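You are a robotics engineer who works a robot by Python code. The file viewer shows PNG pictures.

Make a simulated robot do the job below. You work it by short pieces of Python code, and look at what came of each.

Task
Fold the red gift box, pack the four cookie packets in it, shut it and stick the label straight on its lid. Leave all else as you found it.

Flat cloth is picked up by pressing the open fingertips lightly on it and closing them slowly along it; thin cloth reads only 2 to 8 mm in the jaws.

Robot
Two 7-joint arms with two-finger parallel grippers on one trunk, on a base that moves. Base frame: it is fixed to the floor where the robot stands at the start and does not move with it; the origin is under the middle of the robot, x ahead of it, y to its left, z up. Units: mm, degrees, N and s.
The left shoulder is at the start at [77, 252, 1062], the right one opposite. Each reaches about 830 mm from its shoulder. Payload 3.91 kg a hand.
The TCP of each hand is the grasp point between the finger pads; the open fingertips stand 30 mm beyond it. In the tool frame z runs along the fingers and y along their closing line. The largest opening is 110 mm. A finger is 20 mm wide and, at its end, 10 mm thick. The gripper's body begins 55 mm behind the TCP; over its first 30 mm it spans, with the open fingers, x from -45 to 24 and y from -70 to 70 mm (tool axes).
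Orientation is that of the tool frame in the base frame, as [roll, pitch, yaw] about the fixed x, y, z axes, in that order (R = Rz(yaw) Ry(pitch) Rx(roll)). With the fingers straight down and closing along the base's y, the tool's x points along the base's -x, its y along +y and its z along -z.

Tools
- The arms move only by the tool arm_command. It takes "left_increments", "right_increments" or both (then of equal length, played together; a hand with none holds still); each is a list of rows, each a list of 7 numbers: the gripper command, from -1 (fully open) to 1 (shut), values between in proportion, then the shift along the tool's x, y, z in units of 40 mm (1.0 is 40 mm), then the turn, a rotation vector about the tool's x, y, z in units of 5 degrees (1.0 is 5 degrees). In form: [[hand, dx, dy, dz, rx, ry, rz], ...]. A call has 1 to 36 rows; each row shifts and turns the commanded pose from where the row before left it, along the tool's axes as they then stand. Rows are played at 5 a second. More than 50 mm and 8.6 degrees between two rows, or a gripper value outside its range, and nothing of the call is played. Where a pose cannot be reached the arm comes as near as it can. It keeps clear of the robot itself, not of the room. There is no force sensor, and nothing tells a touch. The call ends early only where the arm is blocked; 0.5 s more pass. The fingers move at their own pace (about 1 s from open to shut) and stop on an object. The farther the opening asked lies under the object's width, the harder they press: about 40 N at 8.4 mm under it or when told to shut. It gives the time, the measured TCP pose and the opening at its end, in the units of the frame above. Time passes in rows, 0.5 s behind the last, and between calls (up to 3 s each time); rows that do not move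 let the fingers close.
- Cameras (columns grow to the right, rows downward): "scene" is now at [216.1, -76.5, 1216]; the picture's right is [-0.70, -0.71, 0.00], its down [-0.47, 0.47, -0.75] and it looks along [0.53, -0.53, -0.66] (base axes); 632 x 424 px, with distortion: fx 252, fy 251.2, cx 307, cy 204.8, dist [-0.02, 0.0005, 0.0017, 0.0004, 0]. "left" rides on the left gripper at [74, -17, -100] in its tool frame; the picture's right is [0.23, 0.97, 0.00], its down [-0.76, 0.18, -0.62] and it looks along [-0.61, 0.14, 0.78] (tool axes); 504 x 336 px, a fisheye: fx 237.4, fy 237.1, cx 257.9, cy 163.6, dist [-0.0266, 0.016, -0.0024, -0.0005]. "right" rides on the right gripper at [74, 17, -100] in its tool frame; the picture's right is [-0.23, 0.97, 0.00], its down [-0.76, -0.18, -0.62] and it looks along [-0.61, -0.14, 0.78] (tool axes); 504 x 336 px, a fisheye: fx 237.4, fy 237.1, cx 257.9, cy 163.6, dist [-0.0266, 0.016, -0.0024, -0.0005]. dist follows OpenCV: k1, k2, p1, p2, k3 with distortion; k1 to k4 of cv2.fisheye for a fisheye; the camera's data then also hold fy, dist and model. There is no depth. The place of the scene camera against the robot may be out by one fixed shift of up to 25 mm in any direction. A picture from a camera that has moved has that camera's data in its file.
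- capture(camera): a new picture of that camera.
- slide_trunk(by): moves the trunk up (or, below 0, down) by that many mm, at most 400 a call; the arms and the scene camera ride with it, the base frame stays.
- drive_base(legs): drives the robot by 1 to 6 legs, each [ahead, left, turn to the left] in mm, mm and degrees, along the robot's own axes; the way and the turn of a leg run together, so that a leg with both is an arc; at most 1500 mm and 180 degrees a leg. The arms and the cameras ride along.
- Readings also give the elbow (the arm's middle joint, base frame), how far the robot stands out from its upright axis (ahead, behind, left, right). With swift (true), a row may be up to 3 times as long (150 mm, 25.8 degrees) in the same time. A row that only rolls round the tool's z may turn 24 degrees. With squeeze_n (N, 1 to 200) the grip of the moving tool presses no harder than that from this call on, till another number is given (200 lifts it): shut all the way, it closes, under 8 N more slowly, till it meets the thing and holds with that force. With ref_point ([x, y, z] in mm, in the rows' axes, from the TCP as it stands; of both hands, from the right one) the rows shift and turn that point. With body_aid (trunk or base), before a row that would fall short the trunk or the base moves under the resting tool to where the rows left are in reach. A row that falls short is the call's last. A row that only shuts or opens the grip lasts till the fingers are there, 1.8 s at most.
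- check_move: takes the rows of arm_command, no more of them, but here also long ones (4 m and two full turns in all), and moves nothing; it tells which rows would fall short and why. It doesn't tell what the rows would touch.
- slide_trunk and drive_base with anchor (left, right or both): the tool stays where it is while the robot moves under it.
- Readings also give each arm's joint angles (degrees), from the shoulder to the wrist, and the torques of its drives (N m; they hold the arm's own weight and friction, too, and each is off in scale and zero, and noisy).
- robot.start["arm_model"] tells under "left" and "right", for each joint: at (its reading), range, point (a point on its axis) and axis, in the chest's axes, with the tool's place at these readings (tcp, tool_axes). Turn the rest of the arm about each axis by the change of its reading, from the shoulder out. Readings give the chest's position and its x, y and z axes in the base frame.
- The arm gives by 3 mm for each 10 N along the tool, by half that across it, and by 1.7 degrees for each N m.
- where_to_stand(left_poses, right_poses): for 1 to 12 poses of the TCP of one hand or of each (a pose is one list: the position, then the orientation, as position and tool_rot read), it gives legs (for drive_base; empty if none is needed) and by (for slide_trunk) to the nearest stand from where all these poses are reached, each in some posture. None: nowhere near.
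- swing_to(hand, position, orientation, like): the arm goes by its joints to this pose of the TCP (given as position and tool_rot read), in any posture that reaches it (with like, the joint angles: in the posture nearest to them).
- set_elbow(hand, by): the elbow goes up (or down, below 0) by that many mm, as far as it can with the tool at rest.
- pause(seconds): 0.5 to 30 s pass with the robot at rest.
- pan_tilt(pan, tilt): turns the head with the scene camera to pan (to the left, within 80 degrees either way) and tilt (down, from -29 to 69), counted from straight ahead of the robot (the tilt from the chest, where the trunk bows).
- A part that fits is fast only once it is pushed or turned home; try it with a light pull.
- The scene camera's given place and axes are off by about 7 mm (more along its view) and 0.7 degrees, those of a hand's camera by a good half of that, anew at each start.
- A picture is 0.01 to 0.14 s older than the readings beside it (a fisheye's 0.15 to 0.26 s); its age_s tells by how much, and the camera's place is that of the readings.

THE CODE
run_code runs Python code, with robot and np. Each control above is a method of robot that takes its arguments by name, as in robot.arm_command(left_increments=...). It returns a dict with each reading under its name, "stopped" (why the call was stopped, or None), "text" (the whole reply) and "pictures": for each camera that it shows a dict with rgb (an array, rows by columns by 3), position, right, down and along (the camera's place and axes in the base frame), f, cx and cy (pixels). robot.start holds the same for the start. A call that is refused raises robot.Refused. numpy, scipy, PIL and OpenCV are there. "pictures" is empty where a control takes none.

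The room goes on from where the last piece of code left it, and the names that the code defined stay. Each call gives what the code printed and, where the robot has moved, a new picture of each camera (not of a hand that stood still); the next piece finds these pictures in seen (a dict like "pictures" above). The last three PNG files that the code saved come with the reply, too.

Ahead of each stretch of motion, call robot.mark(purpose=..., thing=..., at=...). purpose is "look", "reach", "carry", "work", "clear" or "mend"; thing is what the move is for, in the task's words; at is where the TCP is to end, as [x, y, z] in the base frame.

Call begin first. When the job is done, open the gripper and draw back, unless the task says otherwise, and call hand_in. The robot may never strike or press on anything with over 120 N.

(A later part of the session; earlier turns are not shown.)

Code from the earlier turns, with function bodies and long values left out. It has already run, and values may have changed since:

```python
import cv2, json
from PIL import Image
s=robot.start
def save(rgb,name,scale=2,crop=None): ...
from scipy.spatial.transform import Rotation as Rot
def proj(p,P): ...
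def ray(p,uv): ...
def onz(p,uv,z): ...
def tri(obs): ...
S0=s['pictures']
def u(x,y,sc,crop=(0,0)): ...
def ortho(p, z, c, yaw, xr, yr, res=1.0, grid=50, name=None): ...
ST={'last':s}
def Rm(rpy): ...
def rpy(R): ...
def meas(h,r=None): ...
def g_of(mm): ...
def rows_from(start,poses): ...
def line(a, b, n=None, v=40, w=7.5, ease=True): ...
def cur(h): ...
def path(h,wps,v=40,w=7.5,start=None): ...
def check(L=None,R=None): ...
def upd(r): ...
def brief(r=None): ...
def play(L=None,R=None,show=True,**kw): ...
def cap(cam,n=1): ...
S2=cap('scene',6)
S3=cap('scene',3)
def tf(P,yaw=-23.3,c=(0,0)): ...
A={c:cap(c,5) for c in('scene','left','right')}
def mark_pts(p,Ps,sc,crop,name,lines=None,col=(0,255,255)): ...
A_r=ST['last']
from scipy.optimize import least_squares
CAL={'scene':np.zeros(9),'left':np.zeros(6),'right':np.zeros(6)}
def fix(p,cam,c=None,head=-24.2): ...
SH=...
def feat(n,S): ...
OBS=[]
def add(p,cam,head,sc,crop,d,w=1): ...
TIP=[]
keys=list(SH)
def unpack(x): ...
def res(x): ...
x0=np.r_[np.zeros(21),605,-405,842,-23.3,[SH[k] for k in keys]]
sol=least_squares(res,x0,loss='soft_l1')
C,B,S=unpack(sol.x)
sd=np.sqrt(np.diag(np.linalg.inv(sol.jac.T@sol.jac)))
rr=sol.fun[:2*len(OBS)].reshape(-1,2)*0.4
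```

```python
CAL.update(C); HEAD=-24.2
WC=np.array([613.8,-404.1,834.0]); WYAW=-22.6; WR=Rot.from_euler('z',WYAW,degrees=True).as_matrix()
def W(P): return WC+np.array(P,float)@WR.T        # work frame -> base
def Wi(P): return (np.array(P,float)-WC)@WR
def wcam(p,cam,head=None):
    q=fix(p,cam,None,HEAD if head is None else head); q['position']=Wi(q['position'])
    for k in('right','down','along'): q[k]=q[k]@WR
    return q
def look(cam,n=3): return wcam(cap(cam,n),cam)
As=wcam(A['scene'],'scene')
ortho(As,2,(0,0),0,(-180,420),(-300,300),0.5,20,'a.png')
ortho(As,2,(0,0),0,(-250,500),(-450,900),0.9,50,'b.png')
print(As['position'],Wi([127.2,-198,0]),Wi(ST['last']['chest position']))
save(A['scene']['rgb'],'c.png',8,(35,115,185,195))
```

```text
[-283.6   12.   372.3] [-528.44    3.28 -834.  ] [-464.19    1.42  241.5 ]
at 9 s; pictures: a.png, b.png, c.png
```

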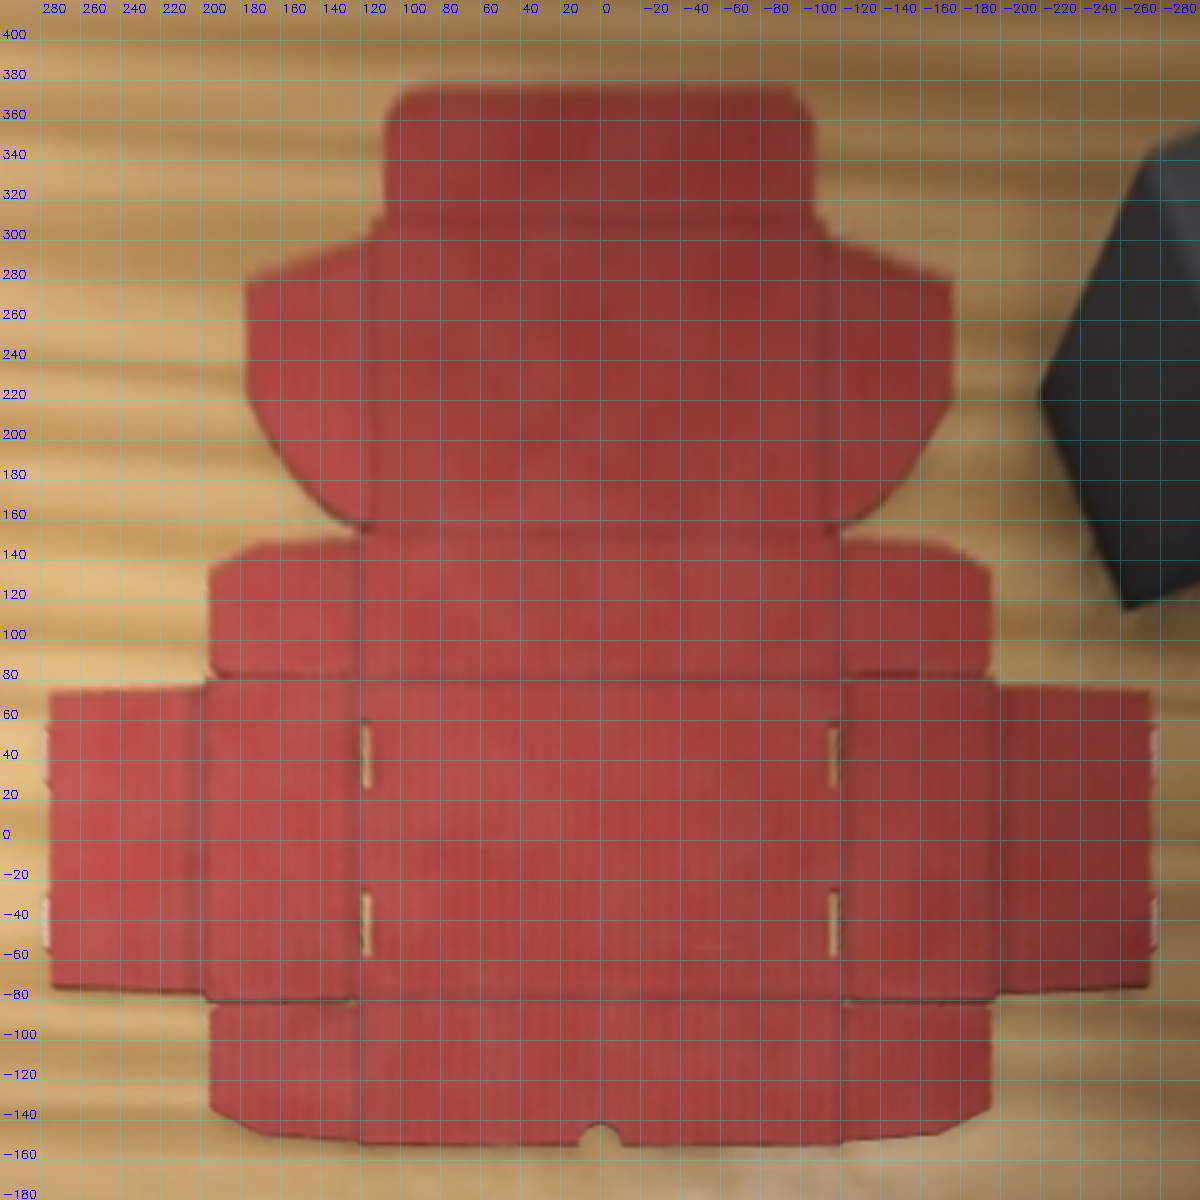

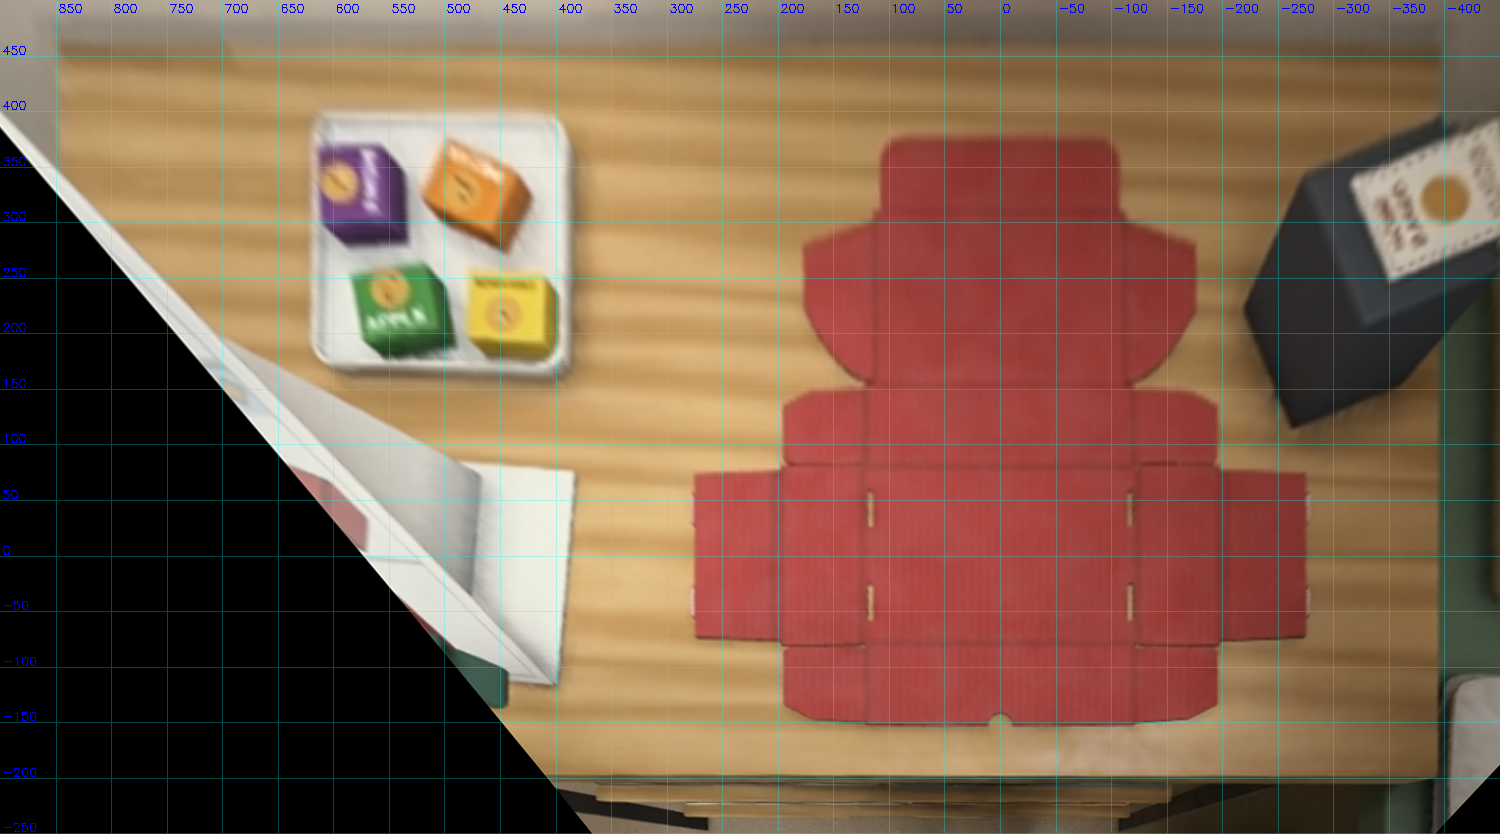

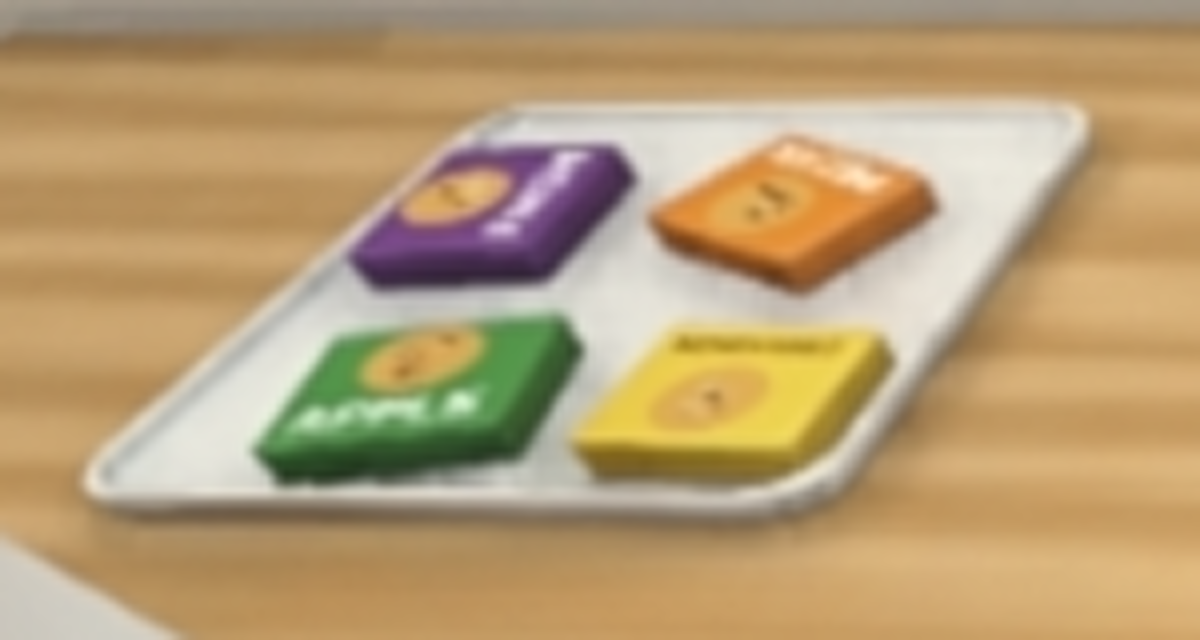

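```python
def meas(h,r=None):
    r=r or ST['last']; return Wi(r[h+'_position']),WR.T@Rm(r[h+'_tool_rot'])
CMD={h:meas(h) for h in('left','right')}
R0=np.array([[-1.,0,0],[0,1,0],[0,0,-1]])
def rot(ax,a): return Rot.from_euler(ax,a,degrees=True).as_matrix()
def T(yaw=0,lean=0,roll=0): return rot('z',yaw)@rot('y',-lean)@rot('x',roll)@R0
def tcp_for(P,R,off): return np.array(P,float)-R@np.array(off,float)
def brief(r=None):
    r=r or ST['last']
    for h in('left','right'):
        p,R=meas(h,r); e=p-CMD[h][0]; er=Rot.from_matrix(R@CMD[h][1].T).as_rotvec(degrees=True)
        print(h,'pos',np.round(p,1),'open',r[h+'_opening'],'err',np.round(e,1),np.round(er,1),'J',r[h+'_joint angles'],'elb',np.round(Wi(r[h+'_elbow'])),'tq',r[h+'_joint torques'])
AM=s['arm_model']
def chest(r=None):
    r=r or ST['last']; return Wi(r['chest position']),WR.T@np.array(r['chest axes']).T
def fk(h,q,ch=None):
    m=AM[h]; R=np.eye(3); t=np.zeros(3); pts=[]; axs=[]
    for i in range(7):
        pt=np.array(m['point'][i]); ax=np.array(m['axis'][i]); ax=ax/np.linalg.norm(ax)
        pts.append(R@pt+t); axs.append(R@ax)
        Q=Rot.from_rotvec(ax*np.radians(q[i]-m['at'][i])).as_matrix(); t=R@(pt-Q@pt)+t; R=R@Q
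    cp,cR=ch or chest()
    return cR@(R@np.array(m['tcp'])+t)+cp,cR@R@np.array(m['tool_axes']).T,np.array(pts)@cR.T+cp,np.array(axs)@cR.T
def ik(h,p,R,q0,ch=None,it=40):
    q=np.array(q0,float); rg=np.array(AM[h]['range']); ch=ch or chest()
    for k in range(it):
        a,Ra,pts,axs=fk(h,q,ch); e=np.r_[p-a,200*Rot.from_matrix(R@Ra.T).as_rotvec()]
        J=np.r_[np.cross(axs,a-pts).T,200*axs.T]
        m=np.minimum(q-rg[:,0],rg[:,1]-q); push=np.where(m<15,(15-m)*np.sign(rg.mean(1)-q),0)*0.004
        Jp=J.T@np.linalg.inv(J@J.T+25*np.eye(6)); dq=Jp@e+(np.eye(7)-Jp@J)@push*(k<it-8)
        q=np.clip(q+np.degrees(dq)*min(1,0.3/max(1e-9,np.abs(dq).max())),rg[:,0]+1,rg[:,1]-1)
    a,Ra,pts,axs=fk(h,q,ch)
    return q,np.linalg.norm(p-a),np.degrees(np.linalg.norm(Rot.from_matrix(R@Ra.T).as_rotvec())),pts
def sim(h,P,every=3,q=None):
    q=np.array(ST['last'][h+'_joint angles']) if q is None else q
    for i,(p,R,g) in enumerate(P):
        q,e,ea,pts=ik(h,p,R,q,it=16)
        if i%every==0 or i==len(P)-1 or e>3: print(i,np.round(q),'err %.0f %.0f'%(e,ea),'elb',np.round(pts[3]),'wr',np.round(pts[5]))
    return q
for h in('left','right'):
    a,Ra,pts,_=fk(h,ST['last'][h+'_joint angles']); print(h,a,meas(h)[0],pts[1],pts[3],Wi(ST['last'][h+'_elbow']))
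RLh=T(-15,30,0); pLh=tcp_for([30,50,2],RLh,[10,0,30])
RR1=T(0,0,3.5); pR1=tcp_for([110,-203,0],RR1,[0,-30,30])
L=path('left',[(pLh+[-20,20,60],RLh,g_of(100)),(pLh+[0,0,10],None,None,{'n':3})])
Rr=path('right',[(pR1+[-20,-10,70],RR1,g_of(60)),(pR1+[0,0,10],None,None,{'n':3})])
print(len(L),len(Rr)); sim('left',L); sim('right',Rr); print(check(L,Rr)['text'])
```

```text
left [-185.49  324.87  197.23] [-187.   323.8  194.6] [-440.6   252.88  230.85] [-333.02  567.38  265.45] [-337.06  570.59  263.6 ]
right [-215.82 -420.52  196.03] [-216.96 -420.25  194.7 ] [-453.94 -250.93  230.85] [-437.51 -584.31  246.96] [-441.76 -584.88  245.  ]
12 13
0 [ 136.   72.  -73.  135.  -69.  106. -115.] err 0 0 elb [-308.  557.  270.] wr [-177.  298.  373.]
3 [ 131.   57.  -79.  132.  -86.   95. -110.] err 0 0 elb [-231.  510.  270.] wr [-145.  220.  334.]
6 [ 127.   42.  -84.  125. -104.   88. -108.] err 0 0 elb [-169.  447.  256.] wr [-112.  145.  290.]
9 [ 122.   31.  -89.  115. -117.   81. -108.] err 0 0 elb [-137.  393.  233.] wr [-81.  90. 241.]
11 [ 119.   29.  -91.  111. -121.   79. -108.] err 0 0 elb [-131.  378.  215.] wr [-68.  76. 208.]
0 [  25.  101.   30.  128.  -67.  101. -137.] err 0 0 elb [-428. -576.  303.] wr [-187. -398.  375.]
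3 [   3.  126.   35.  117.  -61.   76. -137.] err 0 0 elb [-337. -513.  403.] wr [ -94. -331.  347.]
6 [ -17.  141.   47.   99.  -59.   71. -137.] err 0 0 elb [-239. -447.  395.] wr [  -2. -264.  319.]
8 [ -34.  146.   64.   83.  -66.   78. -137.] err 18 2 elb [-187. -422.  337.] wr [  60. -240.  301.]
9 [ -43.  146.   75.   74.  -73.   84. -137.] err 57 7 elb [-174. -420.  298.] wr [  89. -259.  292.]
10 [ -49.  146.   81.   73.  -78.   86. -137.] err 64 7 elb [-169. -420.  273.] wr [  96. -261.  271.]
11 [ -53.  146.   85.   71.  -82.   86. -137.] err 75 8 elb [-167. -420.  254.] wr [ 101. -267.  251.]
12 [ -56.  146.   86.   69.  -84.   85. -137.] err 87 9 elb [-166. -420.  240.] wr [ 106. -275.  231.]
right hand would fall short: row 10, 11, 12, 13 (row 10: joint 2 at its end (1 is at the shoulder); short by 33.0 mm and 0.0 degrees; another posture of the arm reaches the last pose; with body_aid the robot looks for a place from which the rows are in reach)
at 9 s; pictures: scene
```

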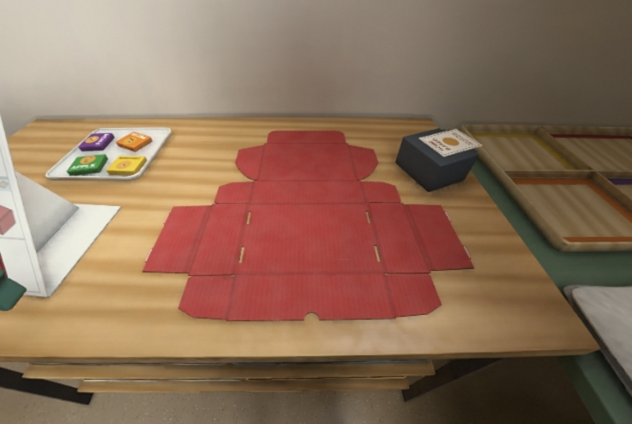

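```python
pre=pR1+[-30,-15,100]
for seed in ([135,40,-70,90,-80,100,-110],[125,30,-85,80,-100,90,-110],[140,50,-60,80,-70,90,-110]):
    q,e,ea,pts=ik('right',pre,RR1,seed); print(np.round(q),e,ea,np.round(pts[3]))
    q2,e,ea,pts=ik('right',pR1,RR1,q); print('  ',np.round(q2),e,ea,np.round(pts[3]))
q,_,_,_=ik('right',pre,RR1,[135,40,-70,90,-80,100,-110]); q0=np.array(ST['last']['right_joint angles'])
for t in np.linspace(0,1,7):
    a,Ra,pts,_=fk('right',q0+(q-q0)*t); print(np.round(a),np.round(Ra[:,2],2),np.round(pts[3]))
```

```text
[ 126.   29.  -80.   75.  -87.  100. -134.] 8.526512829121202e-14 1.735155299581192e-14 [-153. -393.  255.]
   [ 118.   24.  -83.   67.  -93.   91. -139.] 2.0209913960411387e-13 1.7727162199252633e-14 [-141. -366.  209.]
[ 127.   29.  -82.   75.  -86.   99. -134.] 6.355287432313019e-14 3.845176897463286e-14 [-153. -394.  260.]
   [ 119.   24.  -85.   67.  -92.   90. -139.] 2.1090076642815105e-13 1.2882957220961256e-14 [-141. -366.  214.]
[ 126.   29.  -81.   75.  -87.   99. -134.] 6.355287432313019e-14 3.530240179270788e-14 [-153. -394.  258.]
   [ 118.   24.  -84.   67.  -92.   90. -139.] 1.0073681891326079e-13 4.2305825555035525e-15 [-141. -366.  212.]
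[-216. -421.  196.] [ 0.  0. -1.] [-438. -584.  247.]
[-177. -430.  163.] [ 0.02  0.24 -0.97] [-422. -581.  188.]
[-123. -410.  128.] [ 0.    0.41 -0.91] [-378. -564.  143.]
[ -63. -359.  105.] [-0.05  0.49 -0.87] [-314. -535.  125.]
[  -8. -291.   98.] [-0.1   0.46 -0.88] [-245. -495.  140.]
[  38. -228.  106.] [-0.1   0.31 -0.95] [-187. -447.  186.]
[  80. -190.  132.] [-0.    0.06 -1.  ] [-153. -393.  255.]
at 9 s; pictures: none, as the robot has not moved
```

```python
def mk(purpose,thing,at): robot.mark(purpose=purpose,thing=thing,at=[float(round(x,1)) for x in W(at)])
def swing(h,p,R,like):
    r=robot.swing_to(hand=h,position=[float(x) for x in W(p)],orientation=[float(x) for x in rpy(WR@R)],like=[float(x) for x in like]); upd(r)
    CMD[h]=(np.array(p,float),R); 
    if r['stopped']: print('STOPPED',r['stopped'])
    return r
mk('reach','the red gift box (right back corner flap)',pR1+[0,0,10])
swing('right',pre,RR1,q); brief()
L=path('left',[(pLh+[-20,20,60],RLh,g_of(100)),(pLh+[0,0,10],None,None,{'n':3})])
Rr=path('right',[(pR1+[0,0,10],None,g_of(60),{'n':7})])
c=check(L,Rr)['text']; print(c)
if c.startswith('every'):
    mk('reach','the red gift box (hold its base)',pLh+[0,0,10]); play(L,Rr)
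```

```text
left pos [-187.   323.7  194.5] open 110.0 err [ 0.  -0.1 -0.1] [0. 0. 0.] J [136.2, 76.6, -70.7, 133.8, -63.6, 110.7, -117.4] elb [-334.  566.  265.] tq [8.93, -1.7, 5.32, -2.0, 0.1, -0.14, -0.04]
right pos [  79.7 -191.3  131.1] open 109.8 err [-0.3 -1.4 -0.7] [-0.1 -0.1  0.1] J [126.4, 28.8, -80.6, 75.1, -86.9, 99.5, -134.4] elb [-154. -392.  256.] tq [20.93, -0.57, 7.79, -0.53, 0.03, -0.02, -0.05]
every row is in reach
["left joints allow a turn about the tool's z of: [70.0, -320.0]", "right joints allow a turn about the tool's z of: [310.0, -30.0]"]
left pos [25.2 52.3 42. ] open 100.0 err [ 1.4  0.7 -1. ] [0.2 0.1 0.3] J [117.1, 28.5, -88.3, 110.2, -122.3, 80.3, -109.4] elb [-134.  376.  207.] tq [17.93, -0.16, 8.06, 0.65, -0.49, -0.43, -0.05]
right pos [ 108.9 -173.8   41.9] open 60.0 err [-1.1  1.1  0.1] [-0.1  0.2  0.1] J [118.8, 23.5, -83.7, 66.4, -92.1, 91.3, -138.9] elb [-141. -364.  220.] tq [21.62, 0.09, 7.18, 0.22, 0.05, -0.09, -0.06]
at 16 s; pictures: scene, right, left
```

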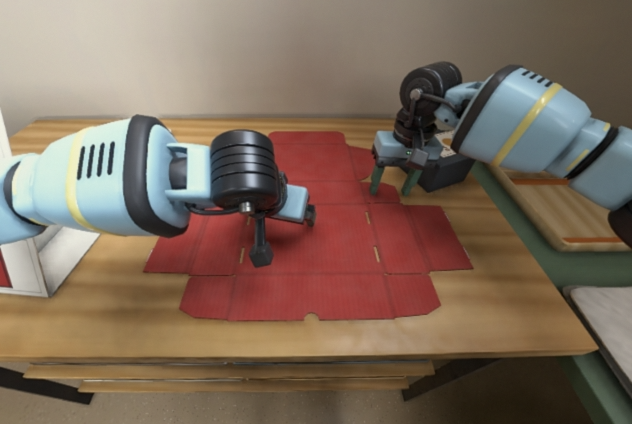

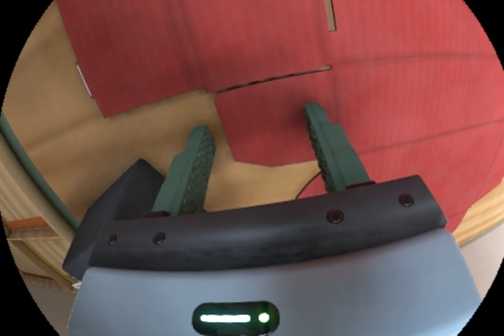

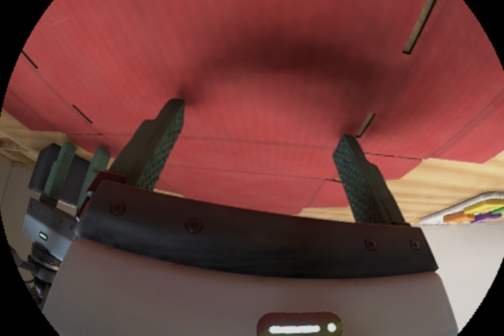

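```python
TH=2.0
def Hm(R=np.eye(3),t=(0,0,0)):
    M=np.eye(4); M[:3,:3]=R; M[:3,3]=t; return M
def hinge(pt,ax,a):
    R=Rot.from_rotvec(np.array(ax,float)*np.radians(a)).as_matrix(); pt=np.array(pt,float); return Hm(R,pt-R@pt)
BOX=dict(x=0,y=0,yaw=0,z=0,rx=0,ry=0,F=0,B=0,Lid=0,Tk=0,eFL=0,eFR=0,eBL=0,eBR=0,sL=0,sR=0,iL=0,iR=0,dL=0,dR=0)
def frames(b):
    zc=TH/2; M={}
    M['base']=Hm(rot('z',b['yaw'])@rot('y',b['ry'])@rot('x',b['rx']),(b['x'],b['y'],b['z']))
    M['F']=M['base']@hinge((-80,0,zc),(0,1,0),b['F']); M['B']=M['base']@hinge((80,0,zc),(0,-1,0),b['B'])
    M['Lid']=M['B']@hinge((154,0,zc),(0,-1,0),b['Lid']); M['Tk']=M['Lid']@hinge((309,0,zc),(0,-1,0),b['Tk'])
    for n,g in(('L',1),('R',-1)):
        M['eF'+n]=M['F']@hinge((0,g*120,zc),(g,0,0),b['eF'+n]); M['eB'+n]=M['B']@hinge((0,g*120,zc),(g,0,0),b['eB'+n])
        M['s'+n]=M['base']@hinge((0,g*123,zc),(g,0,0),b['s'+n]); M['p'+n]=M['s'+n]@hinge((0,g*197.5,zc),(g,0,0),b['i'+n]/2)
        M['i'+n]=M['p'+n]@hinge((0,g*204,zc),(g,0,0),b['i'+n]/2); M['d'+n]=M['Lid']@hinge((0,g*113.5,zc),(g,0,0),b['d'+n])
    return M
POLY={'base':[(-80,-123),(-80,123),(80,123),(80,-123)],'F':[(-80,-120),(-152,-120),(-152,-11),(-144,-8),(-141,0),(-144,8),(-152,11),(-152,120),(-80,120)],'B':[(80,-120),(154,-120),(154,120),(80,120)],
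 'Lid':[(154,-113.5),(309,-113.5),(309,113.5),(154,113.5)],'Tk':[(309,-108),(360,-108),(372,-103),(376,-92),(376,92),(372,103),(360,108),(309,108)]}
for n,g in(('L',1),('R',-1)):
    f=lambda P:[(x,g*y) for x,y in P]
    e=[(82,120),(82,191),(86,195),(134,195),(146,170),(150,120)]
    POLY['eB'+n]=f(e); POLY['eF'+n]=f([(-x,y) for x,y in e]); POLY['s'+n]=f([(-80,123),(-80,197.5),(80,197.5),(80,123)])
    POLY['p'+n]=f([(-77,197.5),(-77,204),(77,204),(77,197.5)]); POLY['i'+n]=f([(-77,204),(-73,275),(73,275),(77,204)])
    POLY['d'+n]=f([(156,113.5),(158,124),(172,144),(196,164),(222,177),(279,177),(301,113.5)])
def bp(name,x,y,z=TH,b=None):
    return (frames(b or BOX)[name]@np.array([x,y,z,1.]))[:3]
def blines(b=None,only=None,z=TH):
    M=frames(b or BOX); out=[]
    for n,P in POLY.items():
        if only and n not in only: continue
        P=np.array([(x,y,z,1.) for x,y in P+[P[0]]]); out.append((P@M[n].T)[:,:3])
    if not only:
        for sx in(-1,1):
            for g in(-1,1):
                P=np.array([(sx*x,g*y,TH,1.) for x,y in[(27,114.2),(58,114.2),(58,119.2),(27,119.2),(27,114.2)]]); out.append((P@M['base'].T)[:,:3])
    return out
def tips(h,r=None):
    r=r or ST['last']; p,R=meas(h,r); o=r[h+'_opening']/2
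    return [p+R@np.array([x,y,30]) for x in(-10,10) for y in(-o,o)]
def show(cam,name,sc=3,crop=None,b=None,only=None,p=None,model=True):
    p=p or look(cam); H_,W_=p['rgb'].shape[:2]; crop=crop or (0,0,W_,H_)
    mark_pts(p,tips('left')+tips('right'),sc,crop,name,blines(b,only) if model else None); return p
P1r=show('right','a.png',4,(60,0,440,230)); P1l=show('left','b.png',3); P1s=show('scene','c.png',4,(130,115,500,335)); P1_r=ST['last']
```

```text
at 16 s; pictures: a.png, b.png, c.png
```

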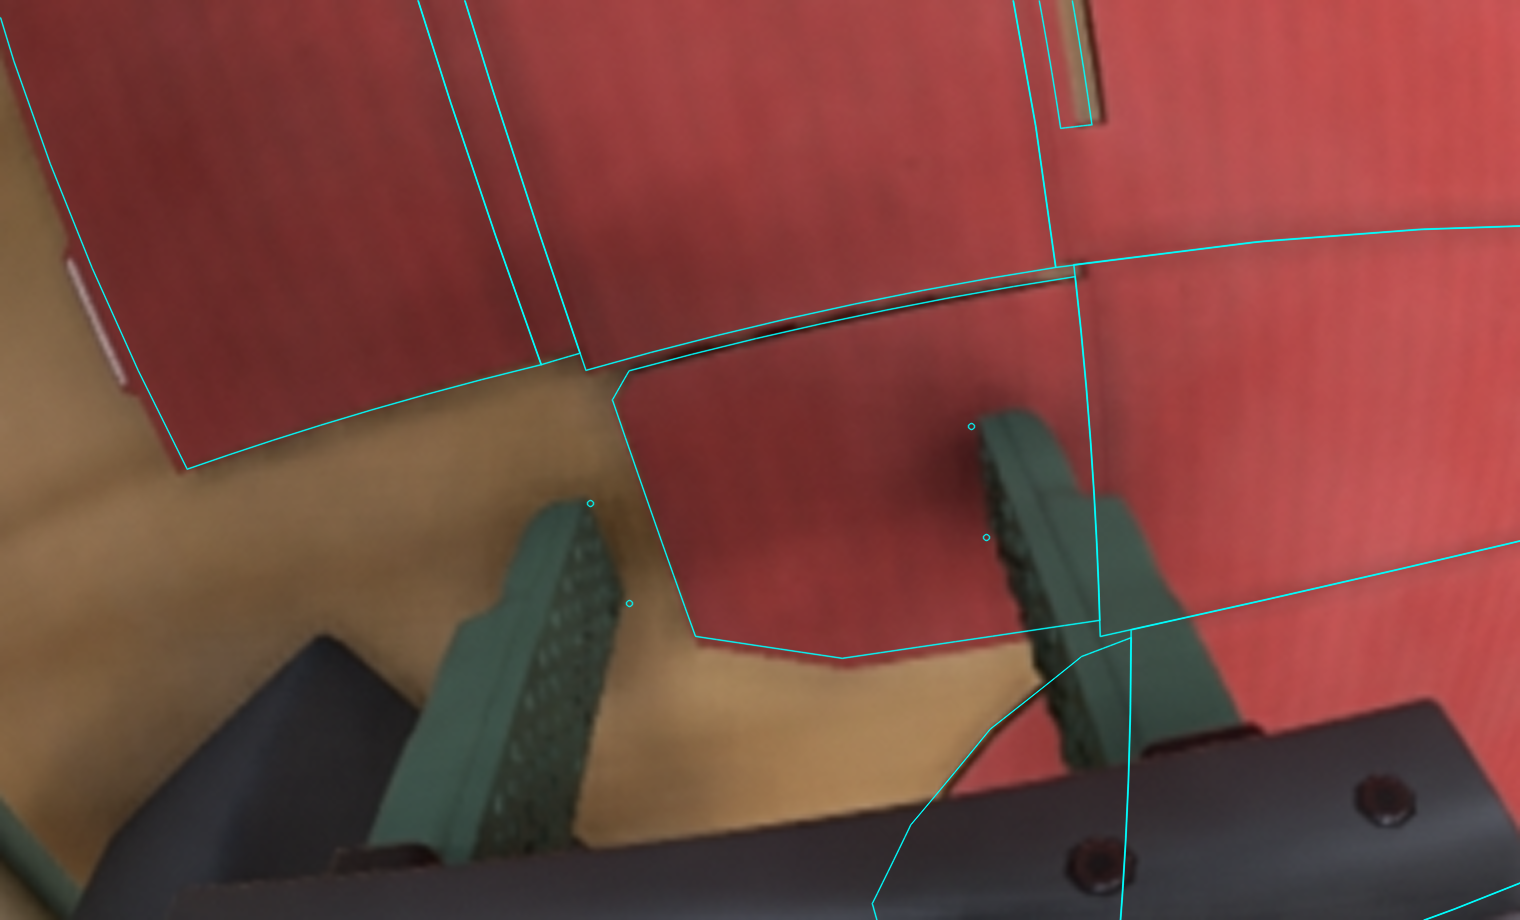

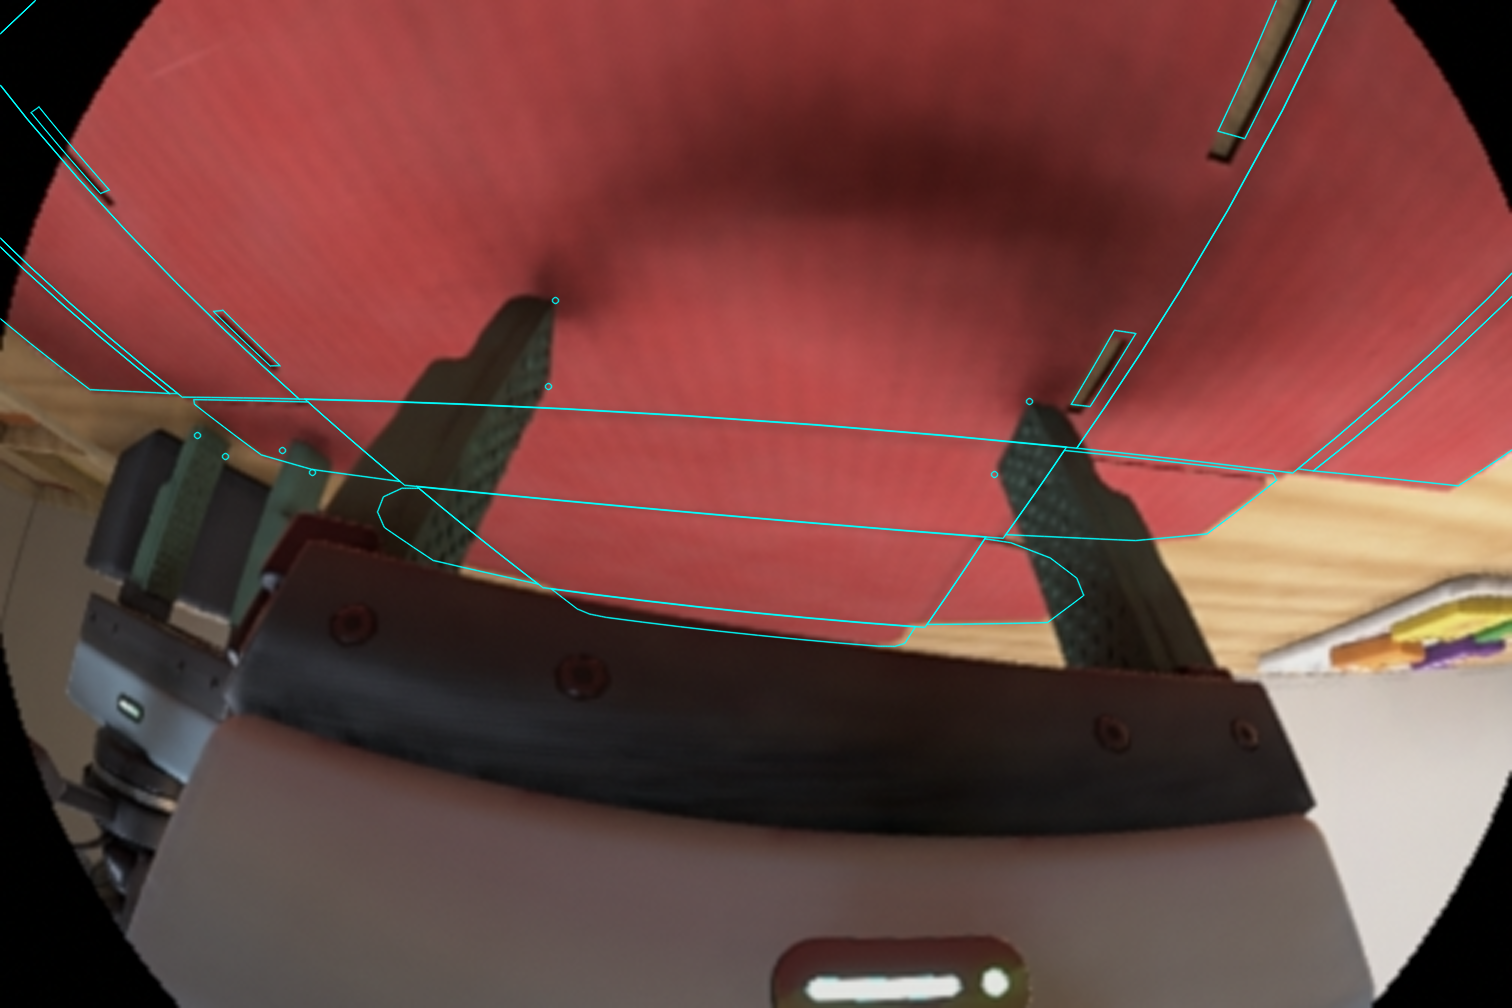

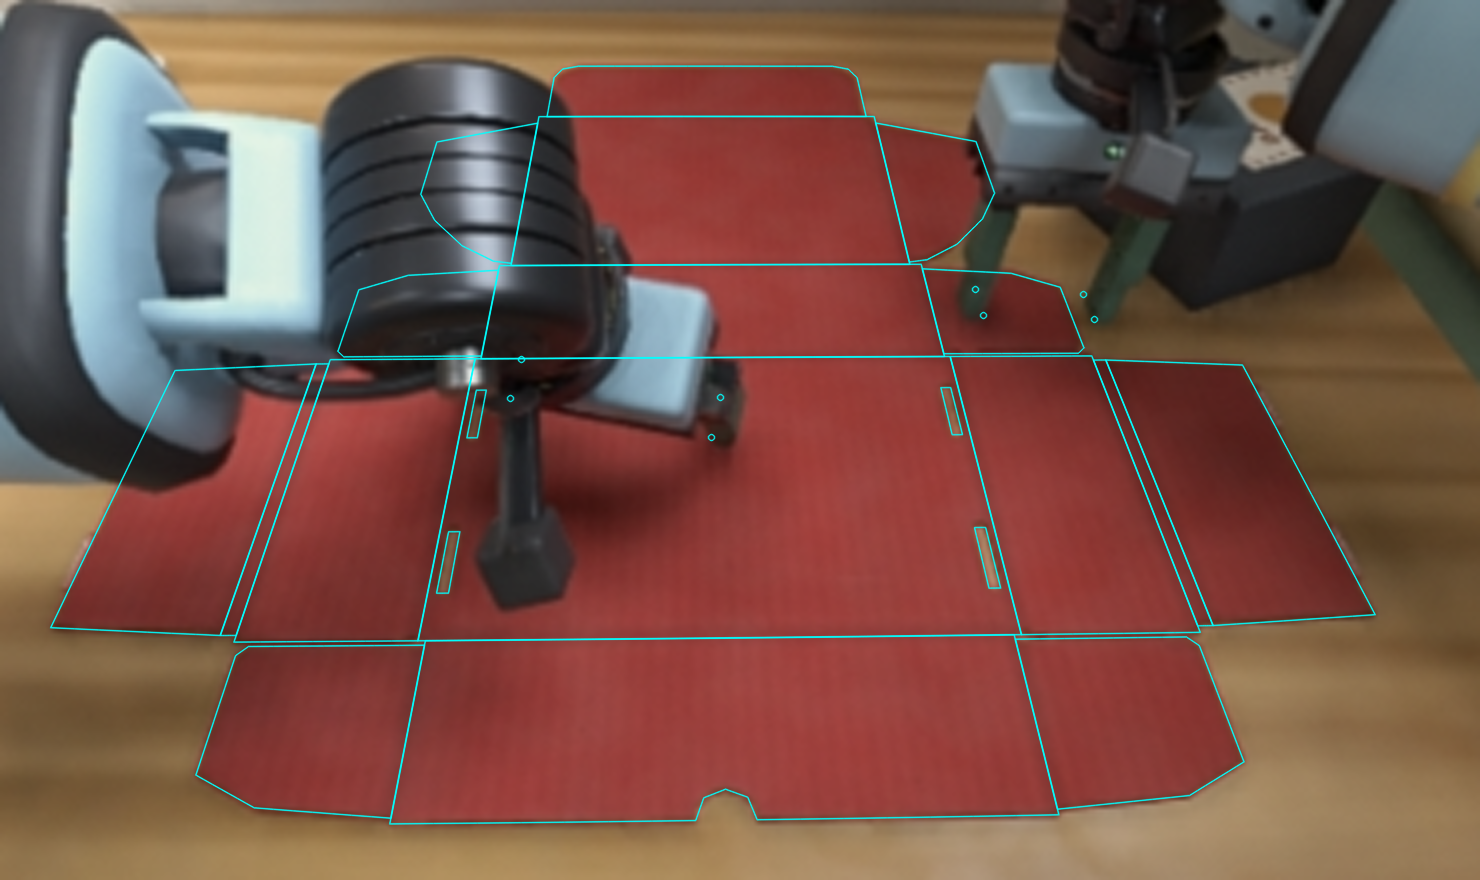

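```python
mk('work','the red gift box (hold its base down)',pLh)
play(path('left',[(pLh+[0,0,-1],None,None,{'n':3})]),path('right',[(pR1+[0,1,0.5],None,None,{'n':3})]))
print(np.round(tips('left'),1),np.round(tips('right'),1))
```

```text
["left joints allow a turn about the tool's z of: [70.0, -320.0]", "right joints allow a turn about the tool's z of: [310.0, -30.0]"]
left pos [26.3 52.  39.9] open 99.9 err [2.5 0.4 7.9] [-0.2 -0.3  0.1] J [116.5, 28.7, -88.6, 110.3, -123.4, 79.7, -109.2] elb [-133.  380.  200.] tq [11.72, -0.17, 3.16, 0.8, 0.92, -0.19, -0.07]
right pos [ 109.  -174.3   38.1] open 60.5 err [-1.  -0.4  5.8] [-0.7  0.  -0. ] J [118.4, 23.1, -84.1, 66.1, -92.8, 90.9, -138.8] elb [-142. -363.  213.] tq [16.24, -0.81, 4.66, 0.42, 0.5, -0.91, 0.07]
[[36.5 -2.4 19.1]
 [62.1 94.2 19. ]
 [19.8  2.   9. ]
 [45.4 98.6  8.9]] [[ 119.  -203.     6.7]
 [ 119.  -142.6    9.6]
 [  99.  -203.     6.7]
 [  99.  -142.6    9.6]]
at 17 s; pictures: scene, right, left
```

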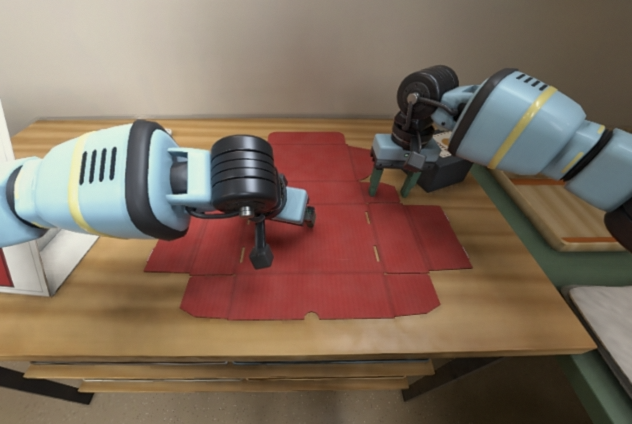

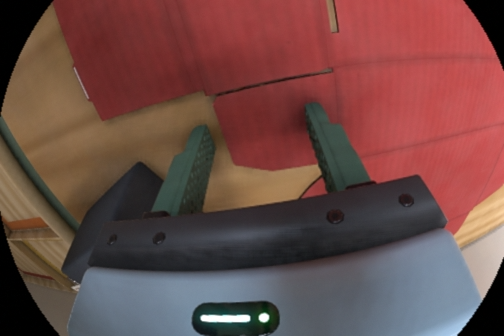

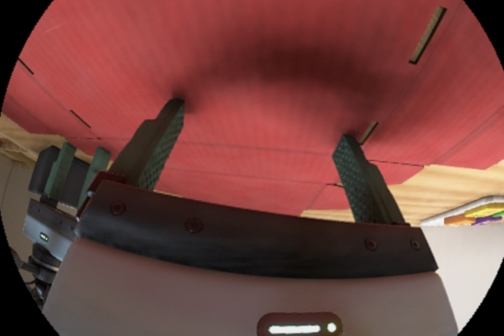

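```python
from scipy.ndimage import map_coordinates
B2={c:cap(c,5) for c in('scene','left','right')}; B2_r=ST['last']
PICS=[(A['scene'],'scene',-24.2),(A['left'],'left',0),(A['right'],'right',0),(S0['scene'],'scene',-0.1),(S0['left'],'left',0),(S0['right'],'right',0),(S2,'scene',-0.1),(S3,'scene',-0.1),(B2['scene'],'scene',-24.2),(B2['left'],'left',0),(B2['right'],'right',0)]
# half outline (y>0), going from front to back; outward normal = right-hand side
V0=np.array([(-152,11),(-152,120),(-150,121),(-146,170),(-134,195),(-86,195),(-77,204),(-73,275),(73,275),(77,204),(86,195),(134,195),(146,170),(150,121),(196,164),(222,177),(279,177),(301,113.5),(312,108),(360,108),(376,92),(376,0)],float)
EDG=[(0,1,.05,.95),(2,3,.1,.9),(3,4,.15,.85),(4,5,.1,.9),(6,7,.1,.9),(7,8,.36,.64),(7,8,.02,.09),(7,8,.91,.98),(8,9,.1,.9),(10,11,.1,.9),(11,12,.15,.85),(12,13,.1,.7),(15,16,.1,.9),(16,17,.1,.9),(18,19,.2,.9),(20,21,.1,1)]
def redness(rgb):
    a=rgb.astype(float)+4; return np.log(a[...,0]/a[...,1])
def edge_obs(p,Bp,V,ztop,rad=3):
    Rz=rot('z',Bp[2]); im=p['rgb'].astype(float); out=[]; red=redness(p['rgb'])
    for (i,j,t0,t1) in EDG:
      for g in(1,-1):
        n=max(2,int(np.linalg.norm(V[j]-V[i])*(t1-t0)/6))
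        for t in np.linspace(t0,t1,n):
            q=V[i]+(V[j]-V[i])*t; d=V[j]-V[i]; d/=np.linalg.norm(d); no=np.array([-d[1],d[0]])
            q3=Rz@np.array([q[0],g*q[1],0])+[Bp[0],Bp[1],ztop]; n3=Rz@np.array([no[0],g*no[1],0]); d3=Rz@np.array([d[0],g*d[1],0])
            dz=-2.1 if (p['position']-q3)@n3>0 else 0; q3[2]+=dz
            a,b,c=proj(p,[q3,q3+d3,q3+n3]); tt=(b-a)/np.linalg.norm(b-a); nn=np.array([-tt[1],tt[0]]); nn*=np.sign(nn@(c-a))
            if not(6<a[0]<im.shape[1]-7 and 6<a[1]<im.shape[0]-7): continue
            ss=np.arange(-rad-2,rad+2.01,0.25); xy=a+ss[:,None]*nn
            col=np.stack([map_coordinates(im[...,k],[xy[:,1],xy[:,0]],order=1) for k in range(3)],1)+4
            ci,co=col[:4].mean(0),col[-4:].mean(0)
            if not(np.log(ci[0]/ci[1])>0.62 and 0.08<np.log(co[0]/co[1])<0.5 and np.log(co[1]/co[2])>0.18 and co[0]>60): continue
            f=col[:,1]; lo=f.min(); hi=co[1]; mid=(ci[1]+hi)/2
            k=np.where((f[:-1]<mid)&(f[1:]>=mid))[0]
            if len(k)!=1: continue
            k=k[0]; s_=ss[k]+0.25*(mid-f[k])/(f[k+1]-f[k]); out.append((i,j,t,g,dz,*(a+s_*nn),*nn))
    return np.array(out)
for h,d in(('right',{(10,-30.25):(585,501),(-10,-30.25):(623,596),(10,30.25):(978,416)}),): pass
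def unp(x): return {'scene':x[:9],'left':x[9:15],'right':x[15:21]},x[21:24],x[24],V0+x[25:].reshape(-1,2)
def res2(x,EO):
    C,Bp,zt,V=unp(x); Rz=rot('z',Bp[2]); out=[]
    for (p,cam,head),E in zip(PICS,EO):
        if not len(E): continue
        q=fix(p,cam,C[cam],head); i=E[:,0].astype(int); j=E[:,1].astype(int); v=V[i]+(V[j]-V[i])*E[:,2:3]
        P=np.c_[v[:,0],v[:,1]*E[:,3],E[:,4]]@Rz.T+[Bp[0],Bp[1],zt]
        out.append(((proj(q,P)-E[:,5:7])*E[:,7:9]).sum(1)/0.6)
    for p,cam,P,q in TIP: out.append((proj(fix(p,cam,C[cam]),P)[0]-q)/0.6)
    out+=[C['scene']/[4,4,7,.5,.5,.5,12,12,12],C['left']/[3,3,4,.35,.35,.35],C['right']/[3,3,4,.35,.35,.35],x[25:]/3,[(zt-843)/ZS],[(V[0,0]+V[1,0]+V[2,0]*0+304)/50,(V[7,0]+V[8,0])/0.05,(V[6,0]+V[9,0])/0.05]]
    return np.concatenate(out)
for ZS in (20,0.1):
    x=np.r_[CAL['scene'],CAL['left'],CAL['right'],613.8,-404.1,-22.6,836.5,np.zeros(V0.size)]
    for it in range(4):
        C,Bp,zt,V=unp(x); EO=[edge_obs(fix(p,cam,C[cam],head),Bp,V,zt,3 if it<2 else 2) for p,cam,head in PICS]
        so=least_squares(res2,x,args=(EO,),loss='soft_l1'); x=so.x
    C,Bp,zt,V=unp(x); print(ZS,C,Bp,zt,so.cost,[len(e) for e in EO]); print(V.T)
    k=0
    for e in EO: print('%.2f'%(np.sqrt(np.mean(so.fun[k:k+len(e)]**2))*0.6),end=' '); k+=len(e)
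    print(so.fun[k:k+16]*0.6)
```

```text
20 {'scene': array([-2.57,  4.21, -0.87, -0.66, -0.18, -0.94,  0.16,  8.53,  3.21]), 'left': array([-3.57, -2.96,  3.5 , -0.25, -0.24, -0.25]), 'right': array([-1.89,  0.57, -0.71, -0.01,  0.33, -0.29])} [ 612.47 -406.13  -22.4 ] 840.9776812981243 218.30460429383552 [208, 89, 60, 198, 88, 42, 139, 153, 152, 49, 40]
[[-152.86 -152.81 -150.73 -147.63 -134.41  -85.99  -77.04  -73.79   73.79   77.04   85.99  135.19  147.94  150.79  196.    222.    280.92  303.87  312.    360.    377.91  377.94]
 [  11.    119.99  121.04  169.4   195.44  195.11  204.1   275.48  275.65  203.89  195.37  195.63  170.26  121.05  164.    177.    177.22  114.3   107.36  107.75   92.     -0.  ]]
0.22 0.46 0.40 0.30 0.23 0.27 0.47 0.52 0.27 0.39 0.40 [ 0.75  1.15  0.68  0.89 -2.55  1.   -3.17  0.45  3.55 -2.28  3.66 -1.99  0.87 -1.11  0.15 -0.69]
0.1 {'scene': array([-2.7 ,  4.29, -0.81, -0.67, -0.17, -0.93, -0.05,  8.27,  4.71]), 'left': array([-3.79, -2.17,  1.98, -0.26, -0.22, -0.22]), 'right': array([-2.19,  0.84, -2.1 , -0.06,  0.31, -0.27])} [ 611.87 -406.09  -22.41] 842.4712528034739 236.1133256117468 [208, 89, 60, 198, 88, 42, 139, 153, 152, 50, 40]
[[-152.64 -152.61 -150.52 -147.43 -134.24  -85.99  -76.87  -73.58   73.58   76.87   85.99  135.01  147.79  150.78  196.    222.    280.81  303.68  312.    360.    377.65  377.71]
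 [  11.    119.99  121.03  169.42  195.4   195.08  204.13  275.31  275.53  203.85  195.36  195.58  170.31  121.05  164.    176.91  176.99  114.26  107.43  107.65   92.     -0.  ]]
0.23 0.46 0.36 0.29 0.25 0.24 0.47 0.54 0.27 0.65 0.40 [ 1.87  0.51  1.73  0.02 -3.17 -0.01 -3.62 -0.72  4.69 -2.56  4.67 -2.45  0.57 -1.12 -0.13 -0.95]
at 17 s; pictures: none, as the robot has not moved
```

```python
TIPD=[]
for h,d in(('left',{(10,-55):(235,71),(-10,-55):(227,212),(10,55):(1100,253),(-10,55):(1044,372)}),('right',{(10,-55):(215,239),(-10,-55):(269,355),(10,55):(1065,67),(-10,55):(1074,202)})):
    p,R=np.array(A_r[h+'_position']),Rm(A_r[h+'_tool_rot'])
    for k,q in d.items(): TIPD.append((A[h],h,p,R,k,np.array(u(q[0],q[1],5,(130,85)))))
TIP_old=TIP; TIP=[]
def res3(x,EO):
    C,Bp,zt,V=unp(x[:-3]); o=[res2(x[:-3],EO)]
    for pic,h,p,R,k,q in TIPD: o.append((proj(fix(pic,h,C[h]),p+R@np.array([k[0]+x[-1],k[1]+np.sign(k[1])*x[-2],30+x[-3]]))[0]-q)/0.5)
    o.append(x[-3:]/2); return np.concatenate(o)
ZS=20; x=np.r_[x,0,0,0] if len(x)==25+V0.size else x
for it in range(3):
    C,Bp,zt,V=unp(x[:-3]); EO=[edge_obs(fix(p,cam,C[cam],head),Bp,V,zt,2) for p,cam,head in PICS]
    so=least_squares(res3,x,args=(EO,),loss='soft_l1'); x=so.x
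C,Bp,zt,V=unp(x[:-3]); print(C,Bp,zt,x[-3:],so.cost,so.fun[-19:]*.5); print(V.T)
```

```text
{'scene': array([-2.89,  4.4 , -0.77, -0.67, -0.18, -0.94, -0.04,  8.61,  4.85]), 'left': array([-3.83, -1.88,  1.18, -0.22, -0.14, -0.23]), 'right': array([-1.06,  0.64, -2.73, -0.12,  0.24, -0.3 ])} [ 612.1  -405.5   -22.39] 842.5055936076925 [-5.4  -0.17  2.71] 211.29599942578028 [ 0.05  0.08 -0.06  0.58  0.01  0.83 -0.98  0.74  0.11 -1.68  0.66 -0.95  1.09 -1.43  0.39 -0.25 -1.35 -0.04  0.68]
[[-152.63 -152.61 -150.52 -147.41 -134.21  -85.99  -76.82  -73.57   73.57   76.82   86.    135.12  147.93  150.83  196.    222.    280.86  303.8   312.    360.    377.7   377.71]
 [  11.    120.    121.03  169.39  195.4   195.09  204.11  275.21  275.65  203.85  195.26  195.55  170.19  121.05  164.    176.93  177.    114.29  107.43  107.7    92.     -0.  ]]
at 17 s; pictures: none, as the robot has not moved
```

```python
CAL.update({k:v.copy() for k,v in C.items()})
old={h:(W(CMD[h][0]),WR@CMD[h][1]) for h in CMD}
WC=np.array([612.1,-405.5,840.7]); WYAW=-22.39; WR=rot('z',WYAW)
CMD={h:(Wi(old[h][0]),WR.T@old[h][1]) for h in old}
print(CMD['right'][0],CMD['left'][0]); print(np.round(tips('right'),1))
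RR1=T(0,0,3.5); offR=[0,-30,30]
mk('reach','the red gift box (right back corner flap)',tcp_for([110,-198,0],RR1,offR))
play(None,path('right',[(tcp_for([111,-198,-1.2],RR1,offR),RR1,None,{'n':2})]))
print(np.round(tips('right'),1))
show('right','a.png',4,(60,0,440,230));
```

```text
[ 110.4  -172.35   25.58] [25.1  53.49 25.28]
[[ 119.3 -201.5   -0. ]
 [ 119.6 -141.1    2.9]
 [  99.3 -201.4   -0. ]
 [  99.6 -141.     2.9]]
["right joints allow a turn about the tool's z of: [310.0, -30.0]"]
left pos [27.6 53.9 33.2] open 99.9 err [2.5 0.4 7.9] [-0.1 -0.2  0.2] J [116.6, 28.7, -88.6, 110.4, -123.3, 79.8, -109.2] elb [-131.  383.  193.] tq [12.02, -0.86, 2.32, -0.22, 0.58, -0.14, -0.13]
right pos [ 109.9 -170.3   31.2] open 60.5 err [-1.1 -0.4  0.6] [-0.4  0.  -0.2] J [118.4, 23.0, -84.0, 66.1, -92.6, 90.9, -138.6] elb [-142. -358.  204.] tq [20.1, -0.41, 7.19, 0.78, 0.42, -0.49, -0.07]
[[ 119.8 -198.9   -0.4]
 [ 120.1 -138.5    2.9]
 [  99.8 -198.8   -0.4]
 [ 100.1 -138.4    2.9]]
at 18 s; pictures: scene, a.png
```

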